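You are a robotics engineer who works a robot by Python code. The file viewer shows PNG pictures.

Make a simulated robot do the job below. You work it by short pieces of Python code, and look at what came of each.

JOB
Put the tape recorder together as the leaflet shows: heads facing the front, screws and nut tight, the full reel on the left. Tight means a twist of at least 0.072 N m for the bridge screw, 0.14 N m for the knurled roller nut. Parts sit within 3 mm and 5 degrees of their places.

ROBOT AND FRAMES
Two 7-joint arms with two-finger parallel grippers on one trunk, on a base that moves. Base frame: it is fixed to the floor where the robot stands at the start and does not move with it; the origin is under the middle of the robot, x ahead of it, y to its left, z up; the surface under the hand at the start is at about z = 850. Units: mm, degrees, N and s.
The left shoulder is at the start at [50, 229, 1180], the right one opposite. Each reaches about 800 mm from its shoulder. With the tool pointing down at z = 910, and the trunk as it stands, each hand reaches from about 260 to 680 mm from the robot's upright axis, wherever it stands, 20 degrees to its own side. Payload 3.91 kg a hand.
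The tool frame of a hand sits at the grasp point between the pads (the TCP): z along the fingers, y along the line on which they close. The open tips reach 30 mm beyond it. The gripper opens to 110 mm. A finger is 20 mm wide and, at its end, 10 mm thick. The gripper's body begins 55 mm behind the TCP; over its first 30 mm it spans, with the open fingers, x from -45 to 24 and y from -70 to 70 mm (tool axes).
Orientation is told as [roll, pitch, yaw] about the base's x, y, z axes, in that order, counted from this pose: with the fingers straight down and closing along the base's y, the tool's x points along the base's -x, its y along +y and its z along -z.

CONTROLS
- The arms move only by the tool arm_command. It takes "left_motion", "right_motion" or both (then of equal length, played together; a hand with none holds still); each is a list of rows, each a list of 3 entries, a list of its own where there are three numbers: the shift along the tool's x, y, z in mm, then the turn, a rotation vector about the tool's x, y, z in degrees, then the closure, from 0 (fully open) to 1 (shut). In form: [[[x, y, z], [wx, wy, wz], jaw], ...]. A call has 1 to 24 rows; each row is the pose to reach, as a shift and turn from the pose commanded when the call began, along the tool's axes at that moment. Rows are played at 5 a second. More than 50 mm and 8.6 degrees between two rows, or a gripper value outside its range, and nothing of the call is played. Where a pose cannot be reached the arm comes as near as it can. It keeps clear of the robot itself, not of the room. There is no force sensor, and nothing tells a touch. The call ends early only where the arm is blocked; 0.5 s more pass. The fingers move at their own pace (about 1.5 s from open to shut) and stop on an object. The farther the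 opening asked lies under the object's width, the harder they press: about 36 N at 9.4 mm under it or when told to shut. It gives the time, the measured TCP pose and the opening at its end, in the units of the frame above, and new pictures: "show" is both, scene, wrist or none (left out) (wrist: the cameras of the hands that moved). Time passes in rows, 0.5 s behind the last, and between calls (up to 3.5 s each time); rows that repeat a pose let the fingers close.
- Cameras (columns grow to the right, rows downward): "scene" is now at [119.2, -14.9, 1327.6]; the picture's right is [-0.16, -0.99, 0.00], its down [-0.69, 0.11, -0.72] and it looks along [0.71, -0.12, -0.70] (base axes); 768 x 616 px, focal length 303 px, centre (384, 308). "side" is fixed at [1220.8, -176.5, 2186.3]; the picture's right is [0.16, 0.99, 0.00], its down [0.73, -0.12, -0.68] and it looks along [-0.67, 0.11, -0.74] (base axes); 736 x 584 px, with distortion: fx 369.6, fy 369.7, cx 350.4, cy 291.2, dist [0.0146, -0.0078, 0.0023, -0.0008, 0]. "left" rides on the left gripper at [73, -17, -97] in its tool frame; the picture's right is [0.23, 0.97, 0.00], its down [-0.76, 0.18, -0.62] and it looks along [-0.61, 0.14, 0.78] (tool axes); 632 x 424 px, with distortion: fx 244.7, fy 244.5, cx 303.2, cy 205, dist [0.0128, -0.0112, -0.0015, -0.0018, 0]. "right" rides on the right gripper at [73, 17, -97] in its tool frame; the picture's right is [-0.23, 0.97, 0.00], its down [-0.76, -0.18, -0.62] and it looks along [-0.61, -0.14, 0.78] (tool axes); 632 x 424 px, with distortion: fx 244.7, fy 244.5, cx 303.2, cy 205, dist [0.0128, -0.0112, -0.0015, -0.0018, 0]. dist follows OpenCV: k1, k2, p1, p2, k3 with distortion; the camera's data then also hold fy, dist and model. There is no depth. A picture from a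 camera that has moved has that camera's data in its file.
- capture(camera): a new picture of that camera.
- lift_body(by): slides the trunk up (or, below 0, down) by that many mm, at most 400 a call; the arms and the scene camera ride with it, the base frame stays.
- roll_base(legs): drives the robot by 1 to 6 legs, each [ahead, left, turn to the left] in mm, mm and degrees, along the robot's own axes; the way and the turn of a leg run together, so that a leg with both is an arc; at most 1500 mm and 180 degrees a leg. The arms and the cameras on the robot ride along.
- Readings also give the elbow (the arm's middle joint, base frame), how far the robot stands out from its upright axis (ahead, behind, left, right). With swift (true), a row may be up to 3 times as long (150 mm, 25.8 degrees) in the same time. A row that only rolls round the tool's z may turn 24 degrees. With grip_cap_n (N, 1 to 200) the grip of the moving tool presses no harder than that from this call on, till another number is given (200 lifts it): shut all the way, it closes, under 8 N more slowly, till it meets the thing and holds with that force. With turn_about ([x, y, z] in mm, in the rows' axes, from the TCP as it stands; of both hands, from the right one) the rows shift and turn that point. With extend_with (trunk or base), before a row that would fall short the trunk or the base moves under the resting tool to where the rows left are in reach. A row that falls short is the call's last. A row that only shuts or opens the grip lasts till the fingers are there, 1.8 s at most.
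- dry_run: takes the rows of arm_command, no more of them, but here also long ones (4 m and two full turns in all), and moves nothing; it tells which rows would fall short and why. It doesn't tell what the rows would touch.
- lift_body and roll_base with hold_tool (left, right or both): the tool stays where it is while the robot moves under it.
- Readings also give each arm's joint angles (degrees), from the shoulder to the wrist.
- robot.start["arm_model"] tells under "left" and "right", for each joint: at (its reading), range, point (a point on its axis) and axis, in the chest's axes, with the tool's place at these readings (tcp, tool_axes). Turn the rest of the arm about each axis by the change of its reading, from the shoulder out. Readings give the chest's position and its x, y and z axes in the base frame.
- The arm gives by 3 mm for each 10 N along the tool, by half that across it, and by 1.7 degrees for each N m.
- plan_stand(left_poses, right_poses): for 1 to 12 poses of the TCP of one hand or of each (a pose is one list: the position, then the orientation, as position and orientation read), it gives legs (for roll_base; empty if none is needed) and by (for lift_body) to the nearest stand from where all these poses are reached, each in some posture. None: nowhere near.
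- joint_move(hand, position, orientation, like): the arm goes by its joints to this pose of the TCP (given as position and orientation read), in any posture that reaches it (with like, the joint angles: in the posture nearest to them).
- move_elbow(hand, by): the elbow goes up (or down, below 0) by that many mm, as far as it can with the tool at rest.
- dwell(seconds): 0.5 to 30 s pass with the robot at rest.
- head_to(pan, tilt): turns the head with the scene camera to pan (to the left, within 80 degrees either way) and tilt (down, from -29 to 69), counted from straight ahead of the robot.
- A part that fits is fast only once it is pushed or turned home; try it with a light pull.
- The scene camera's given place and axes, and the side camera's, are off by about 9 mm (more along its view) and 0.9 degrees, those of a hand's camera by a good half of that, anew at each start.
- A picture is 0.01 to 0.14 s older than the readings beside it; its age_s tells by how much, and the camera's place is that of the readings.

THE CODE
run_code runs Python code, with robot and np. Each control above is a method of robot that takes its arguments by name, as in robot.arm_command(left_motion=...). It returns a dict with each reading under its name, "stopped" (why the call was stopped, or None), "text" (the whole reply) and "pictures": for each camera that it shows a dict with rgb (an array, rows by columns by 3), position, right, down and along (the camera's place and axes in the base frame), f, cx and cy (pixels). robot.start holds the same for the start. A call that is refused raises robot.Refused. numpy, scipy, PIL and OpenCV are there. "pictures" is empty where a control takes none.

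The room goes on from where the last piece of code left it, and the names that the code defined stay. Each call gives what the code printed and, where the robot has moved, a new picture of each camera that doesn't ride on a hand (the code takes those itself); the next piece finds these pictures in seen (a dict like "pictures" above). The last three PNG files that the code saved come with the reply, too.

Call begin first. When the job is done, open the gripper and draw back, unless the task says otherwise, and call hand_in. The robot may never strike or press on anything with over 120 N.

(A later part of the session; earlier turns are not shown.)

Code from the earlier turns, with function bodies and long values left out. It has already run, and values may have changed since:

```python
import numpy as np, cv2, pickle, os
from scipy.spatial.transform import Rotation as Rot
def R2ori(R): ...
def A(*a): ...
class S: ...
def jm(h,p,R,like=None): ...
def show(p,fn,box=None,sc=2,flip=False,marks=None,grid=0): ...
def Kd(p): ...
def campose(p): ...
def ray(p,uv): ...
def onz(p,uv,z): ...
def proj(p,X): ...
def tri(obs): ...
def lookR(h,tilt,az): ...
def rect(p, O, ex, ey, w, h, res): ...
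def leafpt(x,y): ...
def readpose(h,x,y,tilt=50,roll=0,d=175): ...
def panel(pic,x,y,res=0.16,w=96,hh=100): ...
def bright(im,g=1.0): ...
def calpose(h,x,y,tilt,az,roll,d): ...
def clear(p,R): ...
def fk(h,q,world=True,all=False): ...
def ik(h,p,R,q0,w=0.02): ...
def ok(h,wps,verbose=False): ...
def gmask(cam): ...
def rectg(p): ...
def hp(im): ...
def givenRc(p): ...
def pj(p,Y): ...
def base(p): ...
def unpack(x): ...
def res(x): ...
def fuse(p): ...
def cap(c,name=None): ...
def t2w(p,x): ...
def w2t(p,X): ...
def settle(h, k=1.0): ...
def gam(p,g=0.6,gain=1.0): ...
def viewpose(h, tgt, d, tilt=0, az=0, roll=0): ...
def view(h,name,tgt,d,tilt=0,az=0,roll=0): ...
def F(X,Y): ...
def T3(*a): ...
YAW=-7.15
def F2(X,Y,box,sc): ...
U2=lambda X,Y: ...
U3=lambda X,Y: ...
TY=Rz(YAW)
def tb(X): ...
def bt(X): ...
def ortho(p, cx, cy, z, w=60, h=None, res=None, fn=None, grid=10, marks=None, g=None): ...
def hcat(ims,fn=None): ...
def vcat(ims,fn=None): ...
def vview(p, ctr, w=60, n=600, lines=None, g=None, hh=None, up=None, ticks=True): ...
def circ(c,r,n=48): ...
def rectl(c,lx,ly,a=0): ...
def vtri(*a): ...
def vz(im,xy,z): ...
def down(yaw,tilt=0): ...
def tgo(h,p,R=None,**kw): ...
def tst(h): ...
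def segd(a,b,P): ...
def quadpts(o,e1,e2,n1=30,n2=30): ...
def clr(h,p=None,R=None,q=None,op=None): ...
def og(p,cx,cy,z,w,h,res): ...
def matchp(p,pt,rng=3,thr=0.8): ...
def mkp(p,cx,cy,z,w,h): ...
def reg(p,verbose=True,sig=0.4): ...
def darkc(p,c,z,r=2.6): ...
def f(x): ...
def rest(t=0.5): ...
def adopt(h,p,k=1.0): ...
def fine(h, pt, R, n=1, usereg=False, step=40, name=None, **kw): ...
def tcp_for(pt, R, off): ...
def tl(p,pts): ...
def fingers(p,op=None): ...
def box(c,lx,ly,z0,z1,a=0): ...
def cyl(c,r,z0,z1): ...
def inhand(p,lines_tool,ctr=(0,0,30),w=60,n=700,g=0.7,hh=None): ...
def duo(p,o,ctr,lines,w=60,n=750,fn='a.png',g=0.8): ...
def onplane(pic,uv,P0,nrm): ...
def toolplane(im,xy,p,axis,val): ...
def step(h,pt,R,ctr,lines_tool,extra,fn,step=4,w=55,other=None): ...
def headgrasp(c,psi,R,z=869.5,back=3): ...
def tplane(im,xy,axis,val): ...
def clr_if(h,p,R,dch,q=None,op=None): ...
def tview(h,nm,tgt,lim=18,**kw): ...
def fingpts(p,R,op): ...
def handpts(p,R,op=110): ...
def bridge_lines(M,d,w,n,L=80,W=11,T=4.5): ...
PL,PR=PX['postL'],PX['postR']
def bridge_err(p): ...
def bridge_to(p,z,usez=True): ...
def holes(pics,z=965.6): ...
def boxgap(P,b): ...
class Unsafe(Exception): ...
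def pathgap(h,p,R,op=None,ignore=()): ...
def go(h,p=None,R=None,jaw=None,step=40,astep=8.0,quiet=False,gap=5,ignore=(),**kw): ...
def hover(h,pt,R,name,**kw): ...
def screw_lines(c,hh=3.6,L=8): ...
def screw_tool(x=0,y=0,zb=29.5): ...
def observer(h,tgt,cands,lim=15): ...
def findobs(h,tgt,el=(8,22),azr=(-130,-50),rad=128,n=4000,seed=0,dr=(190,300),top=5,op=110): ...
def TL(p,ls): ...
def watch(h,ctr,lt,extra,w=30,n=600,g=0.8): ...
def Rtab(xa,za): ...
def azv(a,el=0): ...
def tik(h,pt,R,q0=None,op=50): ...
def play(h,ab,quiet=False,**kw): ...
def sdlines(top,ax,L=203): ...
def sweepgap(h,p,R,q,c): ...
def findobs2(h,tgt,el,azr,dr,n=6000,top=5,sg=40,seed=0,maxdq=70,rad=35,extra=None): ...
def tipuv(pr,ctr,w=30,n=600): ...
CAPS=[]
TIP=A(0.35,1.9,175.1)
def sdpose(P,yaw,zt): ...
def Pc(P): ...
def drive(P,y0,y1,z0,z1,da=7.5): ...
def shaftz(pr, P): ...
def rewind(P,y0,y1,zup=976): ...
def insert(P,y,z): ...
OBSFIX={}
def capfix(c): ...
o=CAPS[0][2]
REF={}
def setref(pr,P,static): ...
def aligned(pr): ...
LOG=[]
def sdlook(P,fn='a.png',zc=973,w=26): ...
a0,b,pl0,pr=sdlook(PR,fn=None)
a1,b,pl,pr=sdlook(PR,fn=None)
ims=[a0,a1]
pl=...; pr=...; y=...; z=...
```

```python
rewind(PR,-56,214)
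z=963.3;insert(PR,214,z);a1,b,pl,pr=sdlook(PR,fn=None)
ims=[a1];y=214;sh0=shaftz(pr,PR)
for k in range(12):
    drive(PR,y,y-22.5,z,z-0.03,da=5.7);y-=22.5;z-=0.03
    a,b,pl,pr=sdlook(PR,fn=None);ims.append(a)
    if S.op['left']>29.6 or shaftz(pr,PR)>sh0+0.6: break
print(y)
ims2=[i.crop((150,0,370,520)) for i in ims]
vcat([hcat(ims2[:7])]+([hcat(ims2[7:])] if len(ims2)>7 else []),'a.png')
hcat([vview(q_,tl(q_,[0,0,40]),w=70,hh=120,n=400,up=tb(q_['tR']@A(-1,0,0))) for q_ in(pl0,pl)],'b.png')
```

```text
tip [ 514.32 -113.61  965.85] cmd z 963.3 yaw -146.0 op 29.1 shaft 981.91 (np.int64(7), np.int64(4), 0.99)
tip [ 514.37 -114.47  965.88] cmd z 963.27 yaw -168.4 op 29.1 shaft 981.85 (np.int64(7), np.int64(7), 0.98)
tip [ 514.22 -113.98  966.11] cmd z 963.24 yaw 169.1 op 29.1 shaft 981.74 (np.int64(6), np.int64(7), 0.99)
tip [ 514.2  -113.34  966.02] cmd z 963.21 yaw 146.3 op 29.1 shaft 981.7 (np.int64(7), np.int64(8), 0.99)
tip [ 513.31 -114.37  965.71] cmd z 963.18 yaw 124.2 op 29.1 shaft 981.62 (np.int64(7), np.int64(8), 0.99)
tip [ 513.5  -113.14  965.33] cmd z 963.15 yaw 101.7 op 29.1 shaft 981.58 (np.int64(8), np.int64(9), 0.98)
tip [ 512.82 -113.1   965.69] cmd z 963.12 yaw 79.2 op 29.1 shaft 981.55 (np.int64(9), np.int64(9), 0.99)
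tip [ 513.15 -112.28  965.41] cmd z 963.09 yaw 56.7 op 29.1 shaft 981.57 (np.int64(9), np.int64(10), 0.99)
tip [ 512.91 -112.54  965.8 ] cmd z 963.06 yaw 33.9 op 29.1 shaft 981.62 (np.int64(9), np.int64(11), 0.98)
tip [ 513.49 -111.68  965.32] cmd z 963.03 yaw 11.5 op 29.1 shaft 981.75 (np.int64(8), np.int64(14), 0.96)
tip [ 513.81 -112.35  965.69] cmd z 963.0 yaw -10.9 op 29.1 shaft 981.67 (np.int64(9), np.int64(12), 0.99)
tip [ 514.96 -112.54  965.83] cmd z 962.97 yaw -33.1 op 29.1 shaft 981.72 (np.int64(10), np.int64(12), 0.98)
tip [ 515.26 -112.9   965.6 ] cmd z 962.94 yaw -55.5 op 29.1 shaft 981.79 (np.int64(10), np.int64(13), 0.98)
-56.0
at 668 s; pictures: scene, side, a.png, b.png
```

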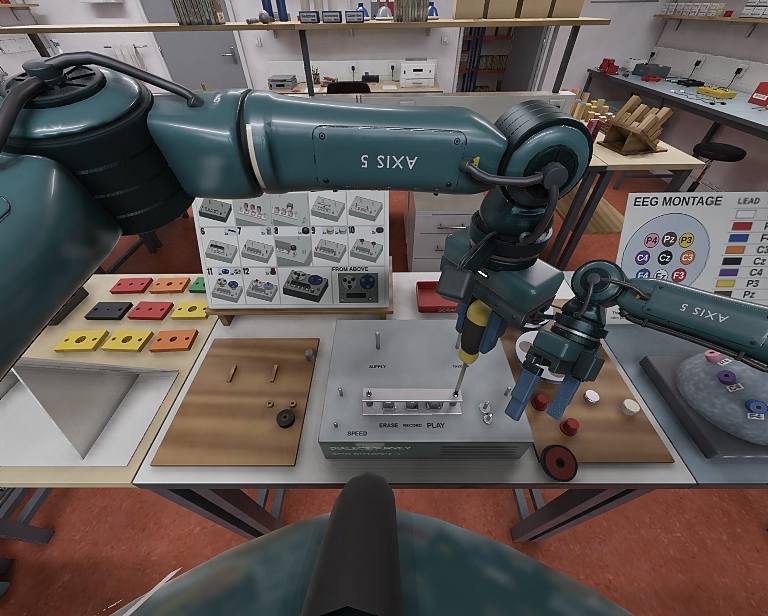

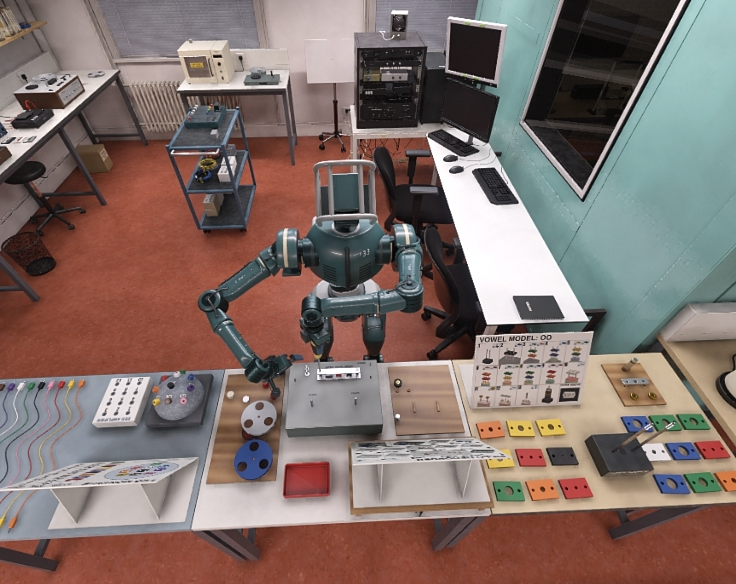

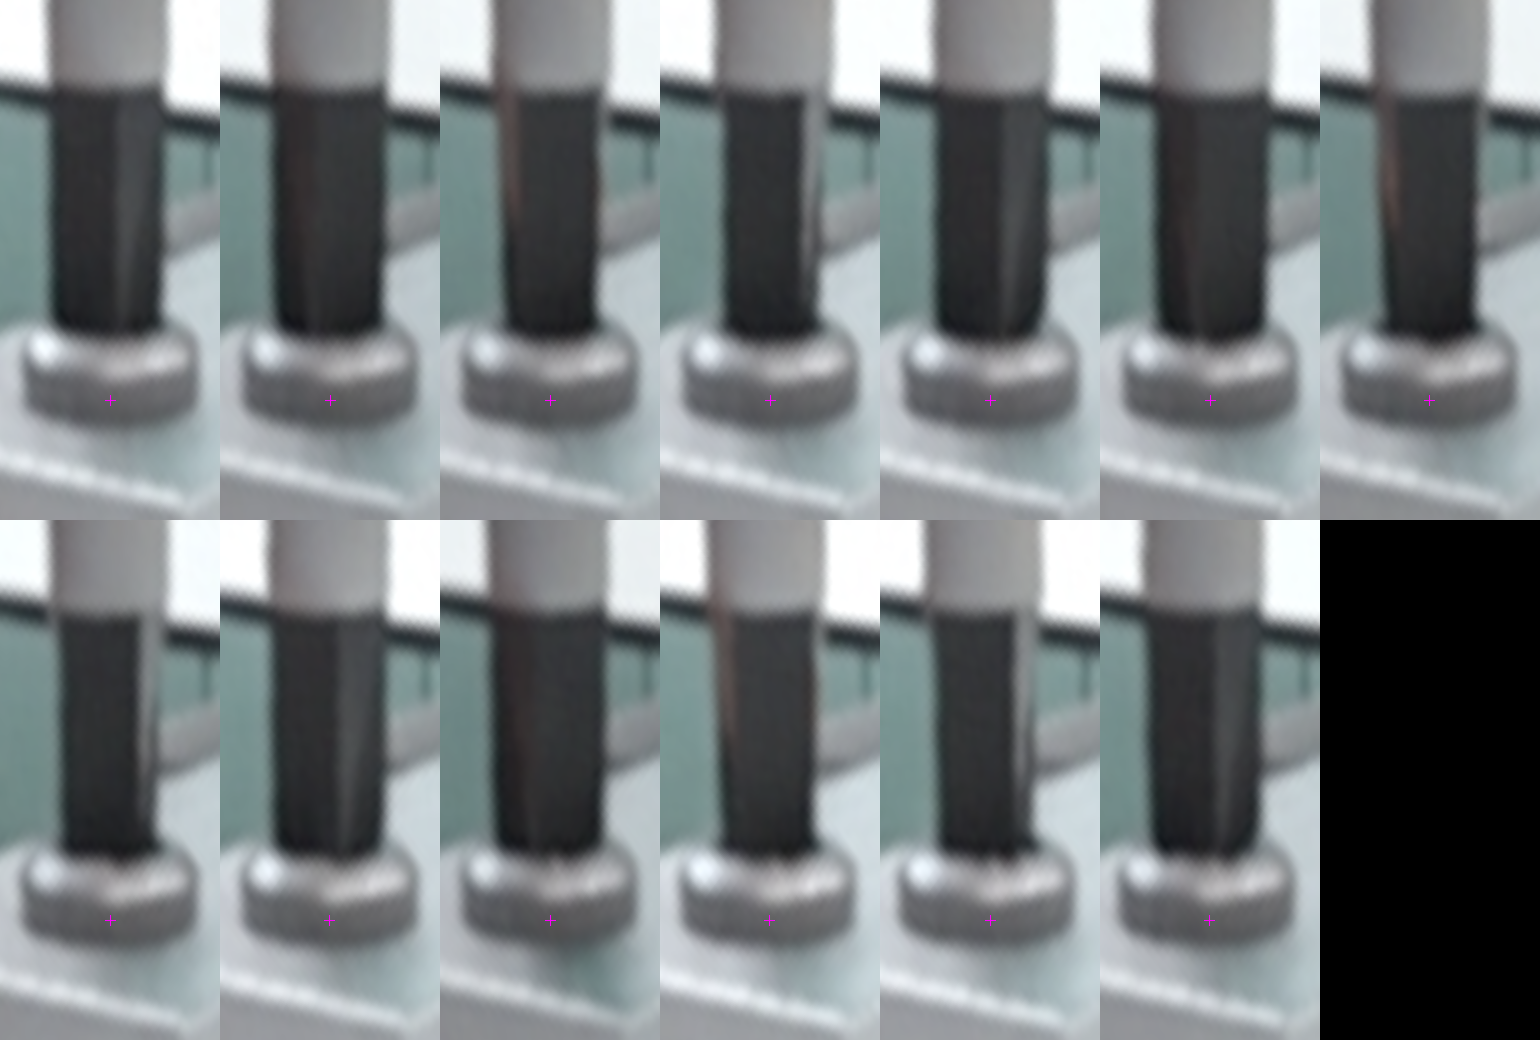

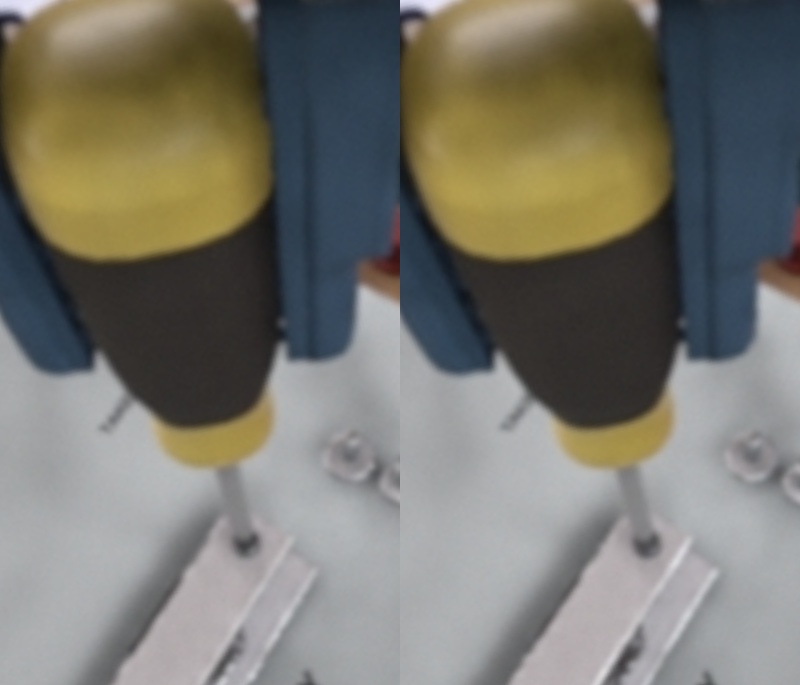

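```python
def track(c,ref,p_,w=10,ww=None):
    q=dict(p_);q['tp'],q['tR']=ref['tp'],ref['tR']
    f=lambda p_,w,n:cv2.GaussianBlur(np.array(vview(p_,c,w=w,n=n).convert('L')).astype(np.float32),(0,0),3)
    T=f(ref,w,w*20);I=f(q,w+4,w*20+80);m=cv2.matchTemplate(I,T,cv2.TM_CCOEFF_NORMED);j,i=np.unravel_index(m.argmax(),m.shape)
    if min(i,j)<1 or max(i,j)>79: return A(np.nan,np.nan)
    di=i-40+0.5*(m[j,i-1]-m[j,i+1])/(m[j,i-1]-2*m[j,i]+m[j,i+1]);dj=j-40+0.5*(m[j-1,i]-m[j+1,i])/(m[j-1,i]-2*m[j,i]+m[j+1,i])
    return A(di,dj)/20
ref=dict(LOG[8][1]);ref['tp'],ref['tR']=REF['pr']['tp'],REF['pr']['tR']
C={'capst':A(507,-164.5,950),'plate':A(534,-125,936),'corner':REF['static'],'head':A(PR[0],PR[1],968),'shaft':A(PR[0],PR[1],982)}
for pl,pr in LOG:
    print(round(R2ori(pl['tR'])[2]-YAW),*[f"{k} {track(c,ref,pr,w=(5 if k=='shaft' else 10))}" for k,c in C.items()])
vview(LOG[-1][1],[PR[0],PR[1]+5,955],w=70,n=900,g=0.8).save('a.png')
```

```text
-56 capst [-0.05  0.22] plate [nan nan] corner [-0.08  0.29] head [-0.  -0.3] shaft [-0.06 -0.34]
-146 capst [-0.03  0.1 ] plate [nan nan] corner [-0.01  0.17] head [ 0.15 -0.4 ] shaft [ 0.35 -0.54]
169 capst [0.02 0.2 ] plate [nan nan] corner [0.   0.08] head [ 0.12 -0.29] shaft [ 0.58 -0.34]
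124 capst [-0.04  0.22] plate [nan nan] corner [-0.04  0.16] head [ 0.18 -0.14] shaft [ 0.55 -0.09]
79 capst [-0.01  0.32] plate [nan nan] corner [0.03 0.16] head [ 0.06 -0.04] shaft [0.41 0.1 ]
34 capst [-0.06  0.26] plate [nan nan] corner [-0.06  0.33] head [-0.03  0.08] shaft [-0.07  0.22]
-11 capst [-0.06  0.28] plate [nan nan] corner [-0.03  0.17] head [-0.12  0.11] shaft [0.03 0.19]
-56 capst [-0.05  0.26] plate [nan nan] corner [-0.05  0.18] head [-0.04  0.2 ] shaft [-0.13  0.21]
-146 capst [0. 0.] plate [nan nan] corner [-0.  0.] head [-0.  0.] shaft [ 0.09 -0.  ]
-168 capst [-0.01  0.19] plate [nan nan] corner [-0.04  0.13] head [0.02 0.19] shaft [0.11 0.19]
169 capst [-0.06  0.21] plate [nan nan] corner [-0.07  0.13] head [-0.08  0.21] shaft [0.34 0.29]
146 capst [-0.03  0.26] plate [nan nan] corner [-0.01  0.17] head [0.   0.31] shaft [0.42 0.32]
124 capst [0.   0.31] plate [nan nan] corner [0.01 0.21] head [0.09 0.35] shaft [0.34 0.46]
102 capst [0.02 0.34] plate [nan nan] corner [0.05 0.25] head [0.14 0.4 ] shaft [0.31 0.56]
79 capst [0.02 0.36] plate [nan nan] corner [0.07 0.23] head [0.03 0.39] shaft [0.49 0.59]
57 capst [0.02 0.36] plate [nan nan] corner [0.09 0.27] head [0.02 0.4 ] shaft [0.29 0.54]
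34 capst [0.05 0.3 ] plate [nan nan] corner [0.12 0.31] head [0.13 0.44] shaft [0.21 0.61]
12 capst [-0.05  0.27] plate [nan nan] corner [0.05 0.45] head [0.04 0.49] shaft [0.12 0.64]
-11 capst [-0.06  0.31] plate [nan nan] corner [0.09 0.35] head [-0.04  0.45] shaft [0.25 0.59]
-33 capst [-0.08  0.25] plate [nan nan] corner [0.11 0.39] head [-0.06  0.45] shaft [-0.01  0.51]
-55 capst [-0.07  0.27] plate [nan nan] corner [0.15 0.41] head [-0.01  0.48] shaft [0.01 0.57]
at 668 s; pictures: a.png
```

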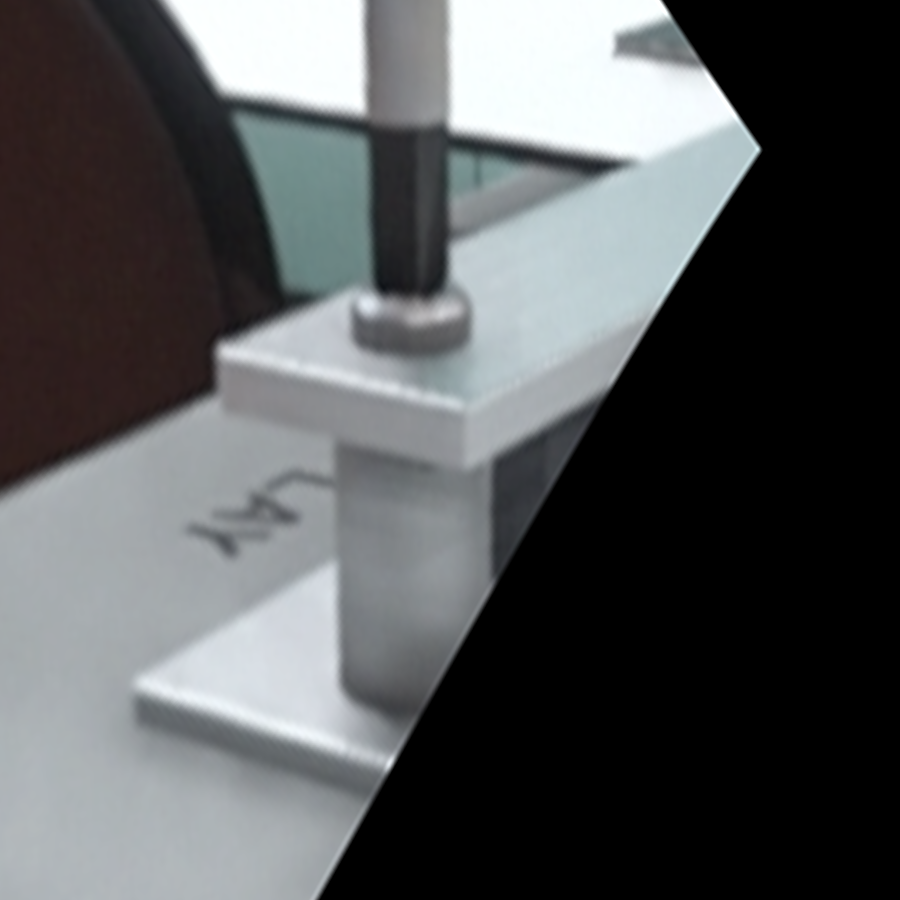

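```python
def imgyaw(pa,pb,z=933.2):
    # rotation (deg, about vertical) of camera pb relative to pa, from the deck's picture, both given pa's pose
    q=dict(pb);q['tp'],q['tR']=pa['tp'],pa['tR'];res=0.5
    A_,ga=og(pa,585,-62,z,330,250,res);B_,gb=og(q,585,-62,z,330,250,res)
    f=lambda I:(cv2.GaussianBlur(I,(0,0),1.5)-cv2.GaussianBlur(I,(0,0),8))
    ys=-62+165-np.arange(A_.shape[1])*res;xs=585+125-np.arange(A_.shape[0])*res
    X=np.stack(np.broadcast_arrays(xs[:,None],ys[None,:],np.full((1,1),z)),-1)@TY.T;uv=proj(pa,X.reshape(-1,3)).reshape(*A_.shape,2)
    dif=cv2.GaussianBlur(cv2.cvtColor(pa['rgb'],cv2.COLOR_RGB2GRAY),(0,0),3)
    m=ga&gb&(uv[...,1]<230)
    m&=~((uv[...,0]>235)&(uv[...,0]<375)&(uv[...,1]>120))
    m=cv2.erode(m.astype(np.uint8),np.ones((21,21),np.uint8))
    W=np.eye(2,3,dtype=np.float32);cc,W=cv2.findTransformECC(f(A_),f(B_),W,cv2.MOTION_EUCLIDEAN,(3,100,1e-6),m,1)
    return round(float(np.degrees(np.arctan2(W[1,0],W[0,0]))),3),round(cc,2),int(m.sum())
for i,(pl,pr) in enumerate(LOG):
    e=Rot.from_matrix(pl['tR']@pl['cR'].T).as_rotvec(degrees=True);print(i,round(R2ori(pl['cR'])[2]-YAW,1),e)
print(imgyaw(LOG[0][0],LOG[7][0]),imgyaw(LOG[0][0],LOG[20][0]),imgyaw(LOG[7][0],LOG[20][0]))
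print('34:',imgyaw(LOG[5][0],LOG[16][0]),'-11:',imgyaw(LOG[6][0],LOG[18][0]),'79',imgyaw(LOG[4][0],LOG[14][0]),'124',imgyaw(LOG[3][0],LOG[12][0]),'169',imgyaw(LOG[2][0],LOG[10][0]))
hcat([show(LOG[7][0],'a.png',sc=1.1),show(LOG[20][0],'a.png',sc=1.1)],'a.png')
```

```text
0 -56.0 [-0.15 -0.33  0.1 ]
1 -146.0 [-0.2  -0.32 -0.12]
2 169.0 [-0.34 -0.25 -0.05]
3 124.0 [-0.28 -0.03  0.14]
4 79.0 [-0.07  0.03  0.04]
5 34.0 [ 0.14 -0.02  0.03]
6 -11.0 [-0.01 -0.2   0.06]
7 -56.0 [ 0.03 -0.32  0.  ]
8 -146.0 [-0.3  -0.22 -0.03]
9 -168.5 [-0.23 -0.16  0.07]
10 169.0 [-0.17 -0.06  0.12]
11 146.5 [-0.14 -0.09 -0.18]
12 124.0 [-0.23 -0.03  0.23]
13 101.5 [-0.09 -0.01  0.19]
14 79.0 [-0.02  0.05  0.16]
15 56.5 [ 0.16 -0.05  0.2 ]
16 34.0 [ 0.18  0.04 -0.07]
17 11.5 [0.23 0.2  0.01]
18 -11.0 [0.12 0.08 0.1 ]
19 -33.5 [ 0.16 -0.25  0.35]
20 -56.0 [-0.1  -0.35  0.52]
(0.027, 0.94, 173429) (0.577, 0.94, 173429) (0.542, 0.94, 173207)
34: (-0.037, 0.97, 143762) -11: (0.027, 0.96, 191152) 79 (0.029, 0.96, 169363) 124 (0.144, 0.95, 194829) 169 (0.179, 0.89, 145699)
at 668 s; pictures: a.png
```

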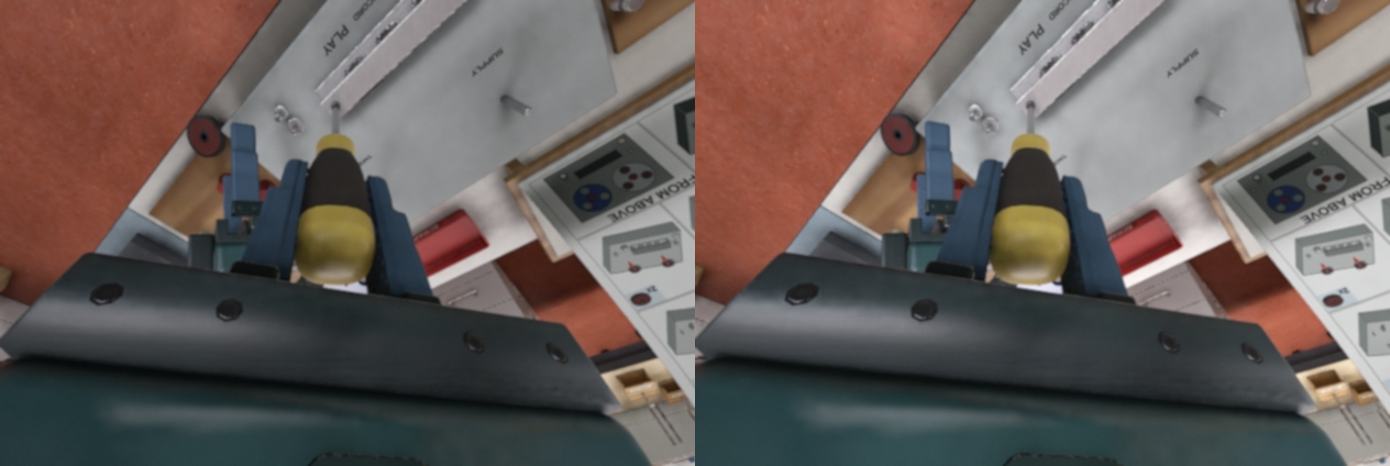

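```python
drive(PR,-56,-55.2,z,z+0.5)
p_,R_=sdpose(Pc(PR),-55.2,985);go('left',p_,R_,step=3,gap=None,quiet=True)
a,b,pl,pr=sdlook(PR,fn='a.png')
LOGR=LOG[:]
def sweepL(h,p,R,q): return sweepgap(h,p,R,q,PL)
candL=findobs2('right',[PL[0],PL[1],970],el=(14,30),azr=(60,150),dr=(130,210),top=8)
```

```text
tip [ 514.   -113.84  985.56] cmd z 985.0 yaw -55.2 op 29.1 shaft 981.49 (np.int64(10), np.int64(5), 0.98)
0 (170, 16, 88, 80, 64) 2.57 [429.49 -58.62 970.28] [ 49.  50. -77. 124. -96.  59.  77.] {} 44
1 (202, 18, 134, 565, 41) 2.48 [666.6    3.59 996.41] [ 74.  22. -88.  69. -66.  60. 134.] {'leaflet': (110, 52), 'shelf': (138, 55)} 62
2 (202, 23, 144, 548, 40) 2.38 [ 664.97   27.78 1000.79] [ 76.  13. -88.  59. -68.  70. 129.] {'leaflet': (103, 56), 'shelf': (139, 59)} 42
3 (182, 22, 76, 111, 53) 2.27 [425.2  -58.72 961.26] [  28.   48.  -64.  137. -137.   67.   85.] {} 59
4 (181, 20, 76, 97, 112) 2.15 [420.4  -47.85 972.55] [  38.   44.  -67.  133. -121.   73.  107.] {} 41
5 (203, 15, 104, 60, 113) 2.12 [ 461.15 -100.33 1018.28] [ 69.  42. -87. 100. -56.  85.  71.] {} 41
6 (206, 18, 84, 61, 170) 2.0 [426.2  -89.49 972.95] [  53.   49.  -77.  127. -101.   74.  102.] {} 43
7 (205, 17, 128, 510, 79) 2.0 [ 635.42   -7.82 1039.72] [ 70.  37. -86.  89. -56.  40. 103.] {} 42
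at 671 s; pictures: scene, side, a.png
```

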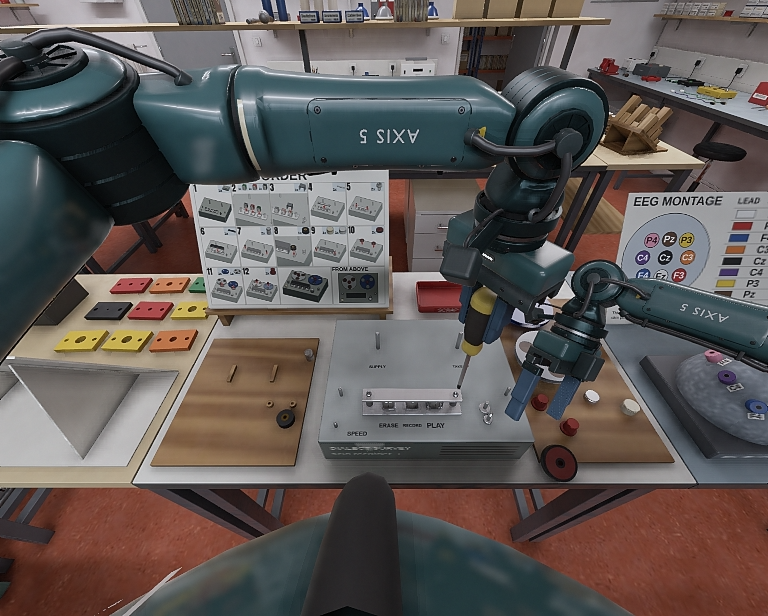

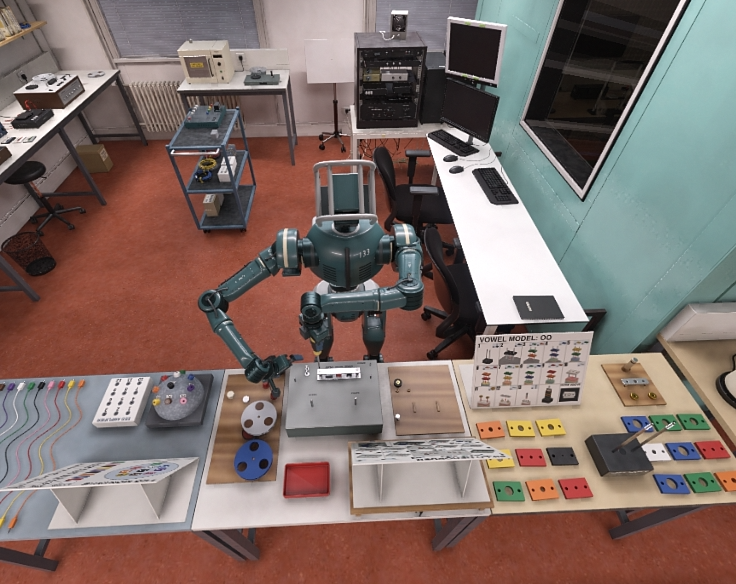

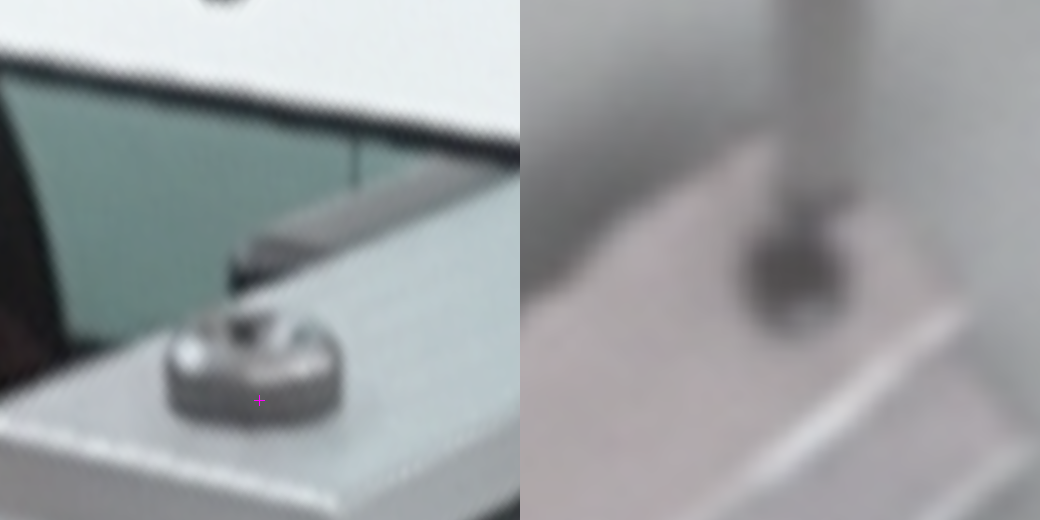

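```python
p_,R_=sdpose(Pc(PR),-55.2,1000);go('left',p_,R_,step=10,gap=None,quiet=True)
p_,R_=sdpose(Pc(PL),-2,1000);go('left',p_,R_,step=25,quiet=True)
pc,Rc_,qc=candL[0]
go('right',S.cp['right']+bt([-20,0,50]),quiet=True,step=25)
go('right',pc+bt([-10,-60,55]),Rc_,quiet=True,step=30);go('right',pc,Rc_,step=20,quiet=True);tst('right')
print(sweepgap('right',S.p['right'],S.R['right'],S.q['right'],PL))
CAPS2=[]
for yaw in(-2,88,178):
    p_,R_=sdpose(Pc(PL),yaw,980);go('left',p_,R_,quiet=True,step=10);rest()
    pl=cap('left');pr=cap('right');CAPS2.append((yaw,pl,pr));print(yaw,tl(pl,TIP),np.round(S.q['left'],1))
for c in CAPS2[1:]: c[2]['tp'],c[2]['tR']=CAPS2[0][2]['tp'],CAPS2[0][2]['tR']
ax=lambda p:[(tl(p,[[0,0,100],[0,0,175.1]]),(0,255,0)),tl(p,TIP)]
hcat([vview(c[2],[PL[0],PL[1],977],w=20,hh=32,n=400,lines=ax(c[1]),g=0.7) for c in CAPS2],'a.png')
hcat([vview(c[1],tl(c[1],[0,0,174]),w=40,hh=50,n=400,lines=[circ([PL[0],PL[1],970],4.5)]+ax(c[1]),g=1.0) for c in CAPS2],'b.png')
show(pr,'c.png',sc=1.5)
```

```text
right table p [426.99 -58.41 971.7 ] aim [429.49 -58.62 970.28] yaw 173.4 rp [-34.2 -18.9] op 110.0 q [ 57  51 -86 125 -94  53  78] elb [ 371. -455. 1163.]
45
-2 [515.15  27.42 979.99] [107.6  20.2 -95.9 107.6 -74.2  85.4 -96.6]
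88 [514.48  25.53 980.09] [ 115.9   19.1 -105.   107.6  -68.1   77.3  -10.1]
178 [515.39  26.21 980.32] [ 126.5   15.7 -116.1  108.3  -59.1   67.5   75.3]
at 686 s; pictures: scene, side, a.png, b.png, c.png
```

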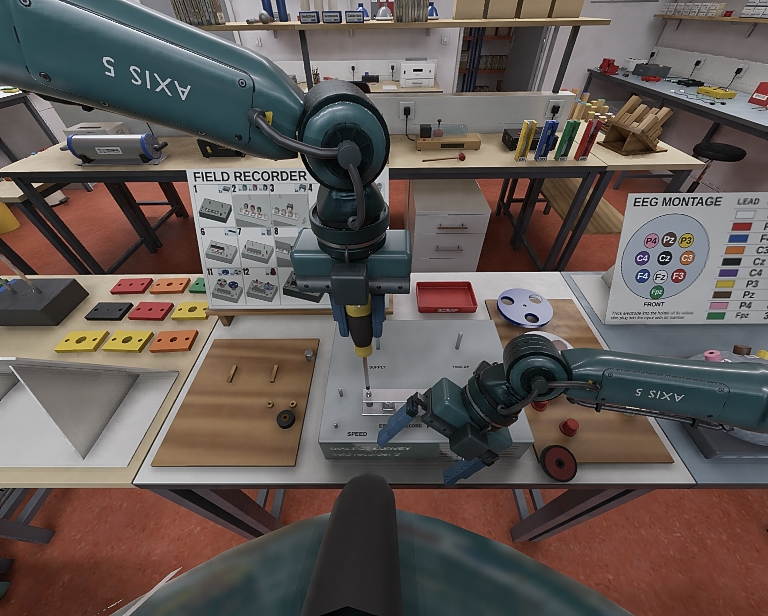

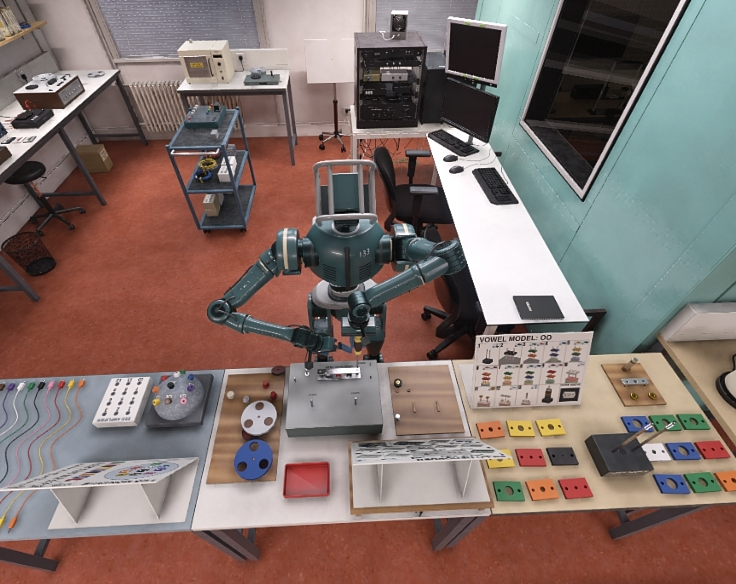

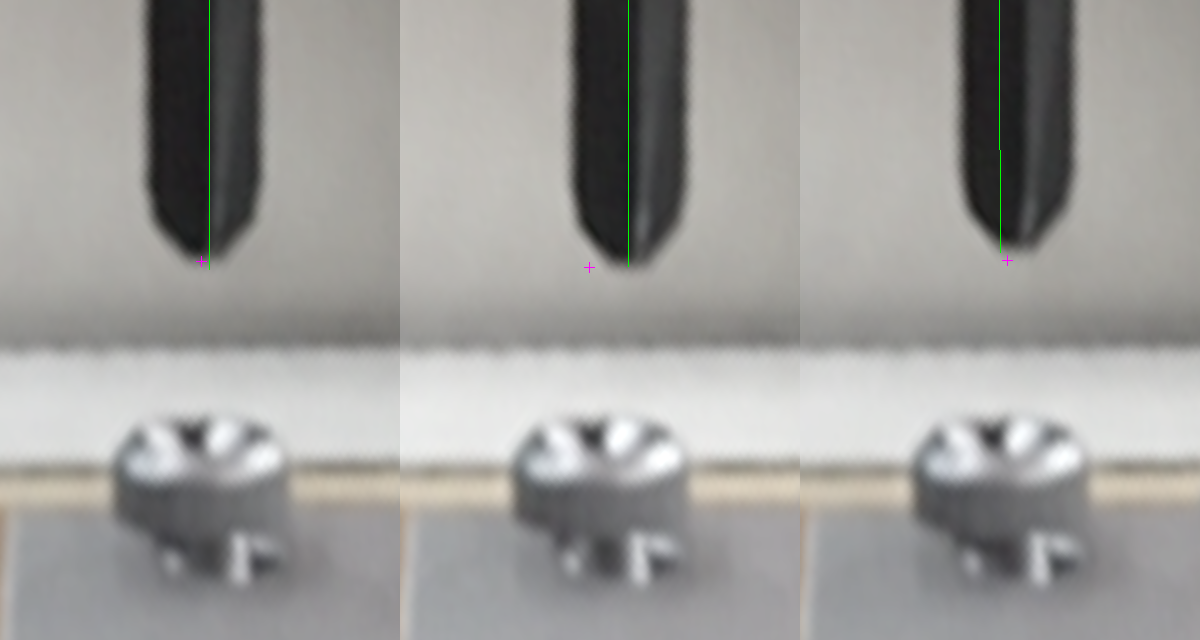

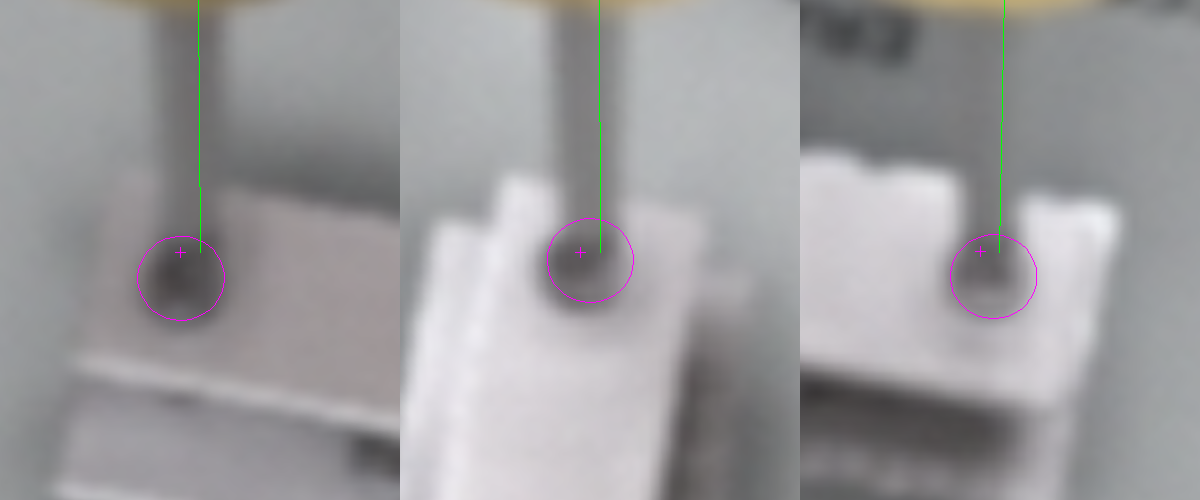

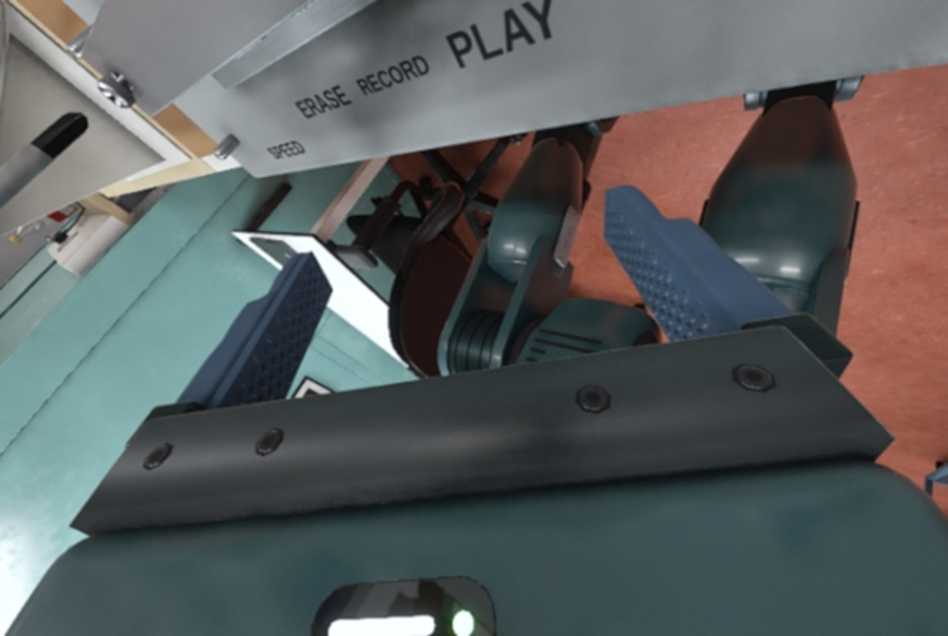

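```python
TIP=A(0.5,0.5,175.1);OFF=A(-0.9,0.6)
setref(CAPS2[0][2],PL,A(505.5,37,965))
LOG=[]
p_,R_=sdpose(Pc(PL),178,973.3);go('left',p_,R_,step=3,gap=None,quiet=True)
a,b,pl,pr=sdlook(PL)
vview(pr,REF['static'],w=14,n=280).save('b.png')
```

```text
tip [515.82  26.44 974.28] cmd z 973.3 yaw 177.8 op 29.1 shaft 988.88 (np.int64(0), np.int64(0), 1.0)
at 687 s; pictures: scene, side, a.png, b.png
```

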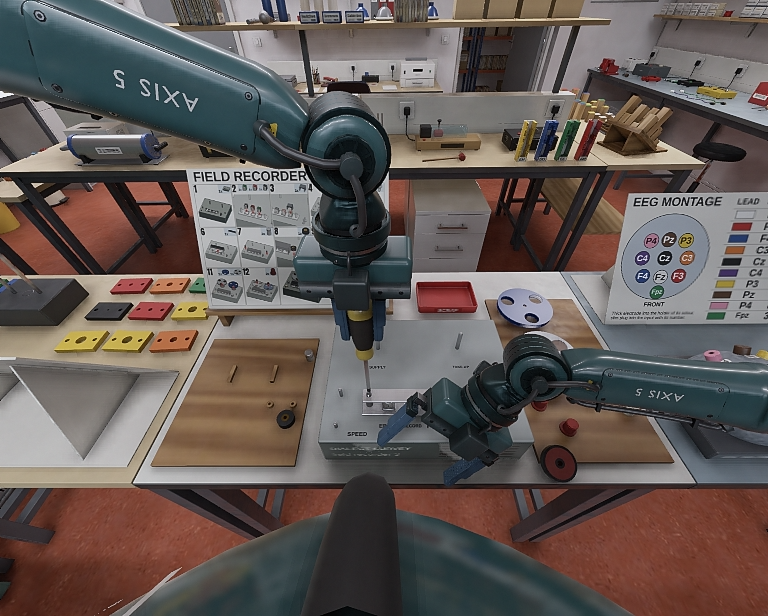

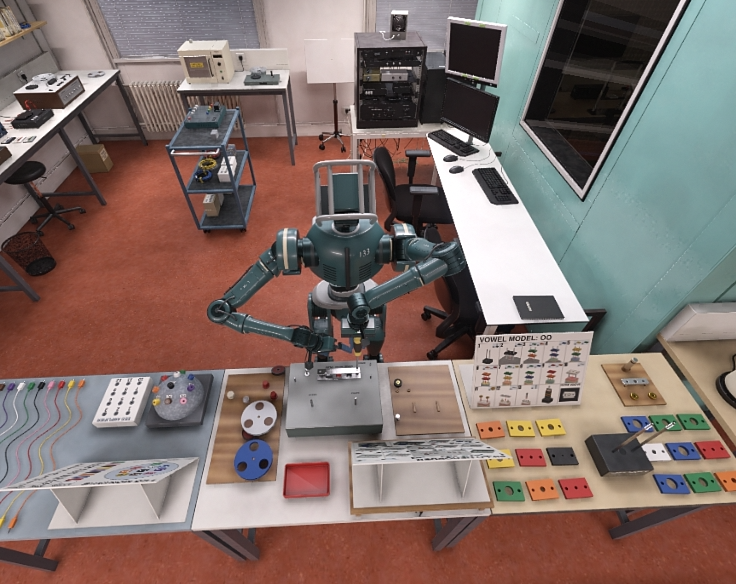

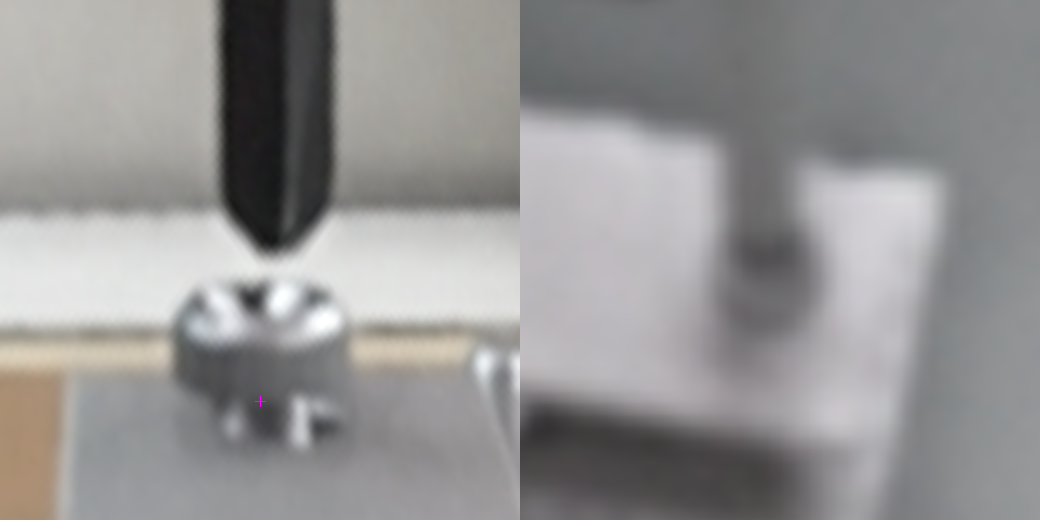

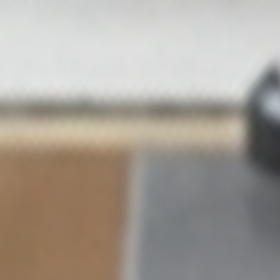

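```python
OFF=A(-1.6,1.1)
insert(PL,178,971.5);a0,b0,pl,pr=sdlook(PL,fn=None)
insert(PL,178,966.3);a1,b,pl,pr=sdlook(PL,fn=None)
ims=[a0,a1];y=178;z=966.3
for k in range(3):
    drive(PL,y,y-33,z,z-0.2,da=5.5);y-=33;z-=0.2
    a,b,pl,pr=sdlook(PL,fn=None);ims.append(a)
hcat([i.crop((120,0,400,520)) for i in ims],'a.png');b0.save('b.png')
```

```text
tip [514.85  27.54 972.17] cmd z 971.5 yaw 177.8 op 29.1 shaft 987.52 (np.int64(0), np.int64(0), 1.0)
tip [515.11  26.94 968.22] cmd z 966.3 yaw 177.8 op 29.1 shaft 983.42 (np.int64(2), np.int64(0), 1.0)
tip [515.26  26.56 968.06] cmd z 966.1 yaw 145.1 op 29.1 shaft 983.27 (np.int64(2), np.int64(0), 1.0)
tip [515.73  27.2  967.61] cmd z 965.9 yaw 112.0 op 29.1 shaft 982.98 (np.int64(9), np.int64(1), 1.0)
tip [515.02  26.56 967.68] cmd z 965.7 yaw 78.7 op 29.1 shaft 982.91 (np.int64(10), np.int64(1), 1.0)
at 696 s; pictures: scene, side, a.png, b.png
```

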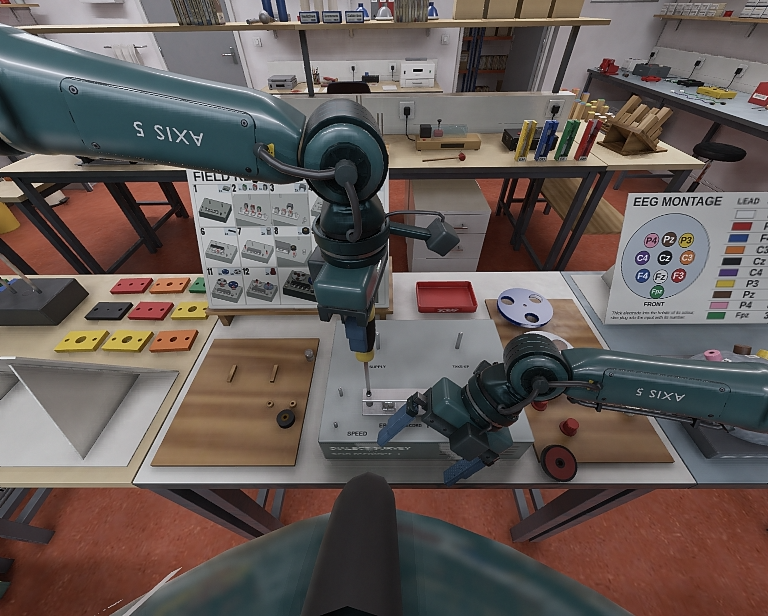

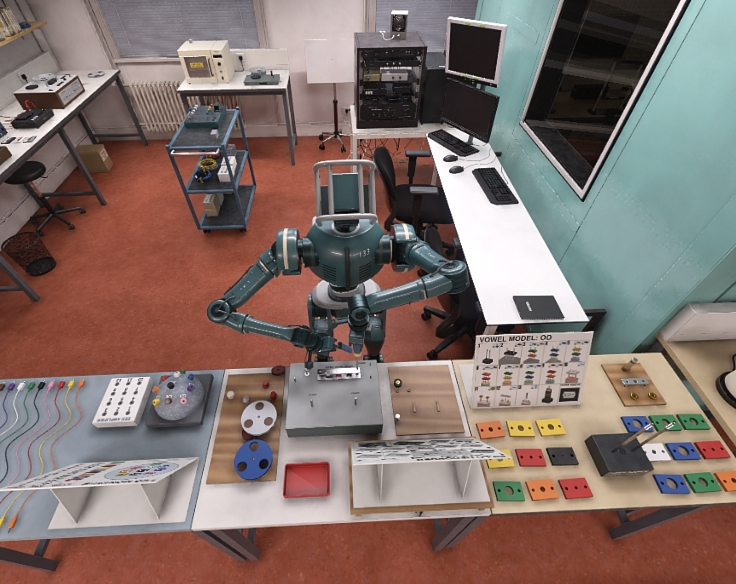

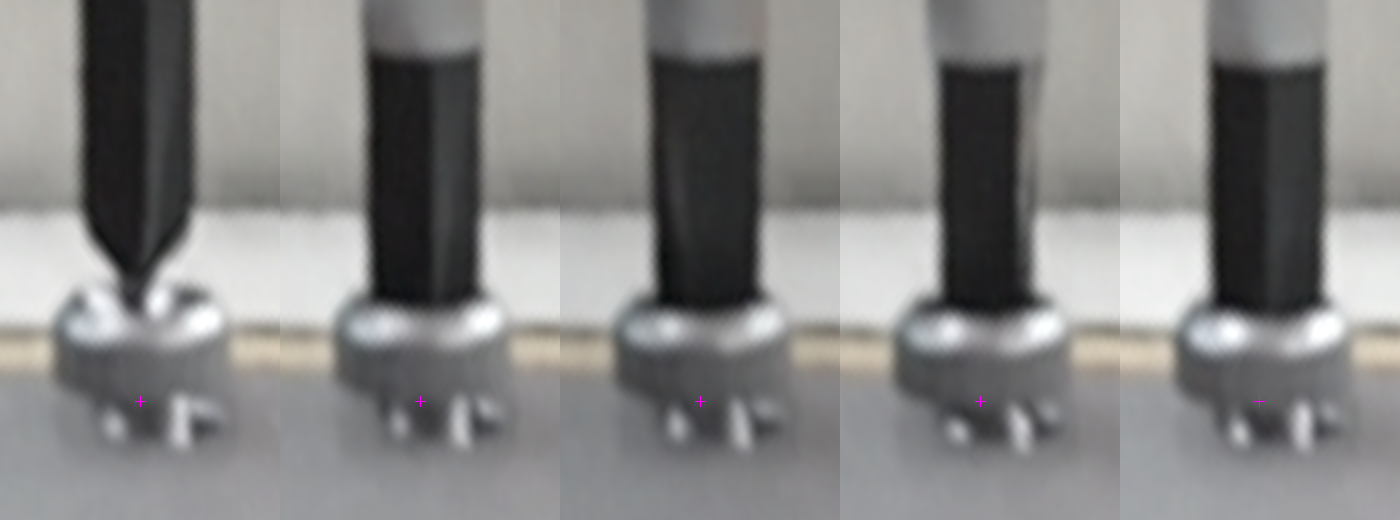

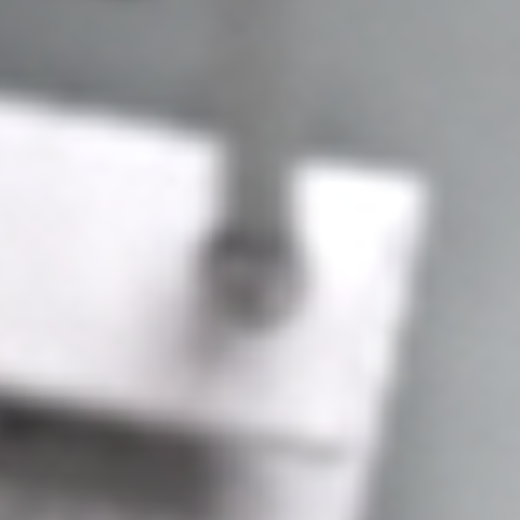

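```python
drive(PL,y,-56,965.3,965.0);a0,b,pl,pr=sdlook(PL,fn=None)
rewind(PL,-56,214)
z=964.9;insert(PL,214,z);a1,b,pl,pr=sdlook(PL,fn=None)
RF={};y=214
for k in range(18):
    drive(PL,y,y-15,z,z-0.033,da=5);y-=15;z-=0.033
    rest();RF[y]=cap('left')
a2,b,pl,pr=sdlook(PL,fn=None)
print([round(Rot.from_matrix(p['tR']@p['cR'].T).as_rotvec(degrees=True)[2],2) for p in RF.values()])
hcat([i.crop((120,0,400,520)) for i in (a0,a1,a2)],'a.png');print(z)
```

```text
tip [513.71  26.94 967.56] cmd z 965.0 yaw -56.1 op 29.1 shaft 982.62 (np.int64(10), np.int64(2), 1.0)
tip [515.14  26.81 968.27] cmd z 964.9 yaw -146.1 op 29.1 shaft 982.73 (np.int64(9), np.int64(1), 0.99)
tip [515.51  27.41 967.23] cmd z 964.31 yaw -56.0 op 29.1 shaft 982.11 (np.int64(10), np.int64(2), 1.0)
[np.float64(0.15), np.float64(0.05), np.float64(-0.04), np.float64(-0.05), np.float64(0.13), np.float64(0.02), np.float64(0.16), np.float64(-0.15), np.float64(-0.05), np.float64(0.06), np.float64(0.04), np.float64(0.06), np.float64(0.03), np.float64(-0.02), np.float64(-0.03), np.float64(-0.15), np.float64(0.09), np.float64(-0.05)]
964.3059999999997
at 738 s; pictures: scene, side, a.png
```

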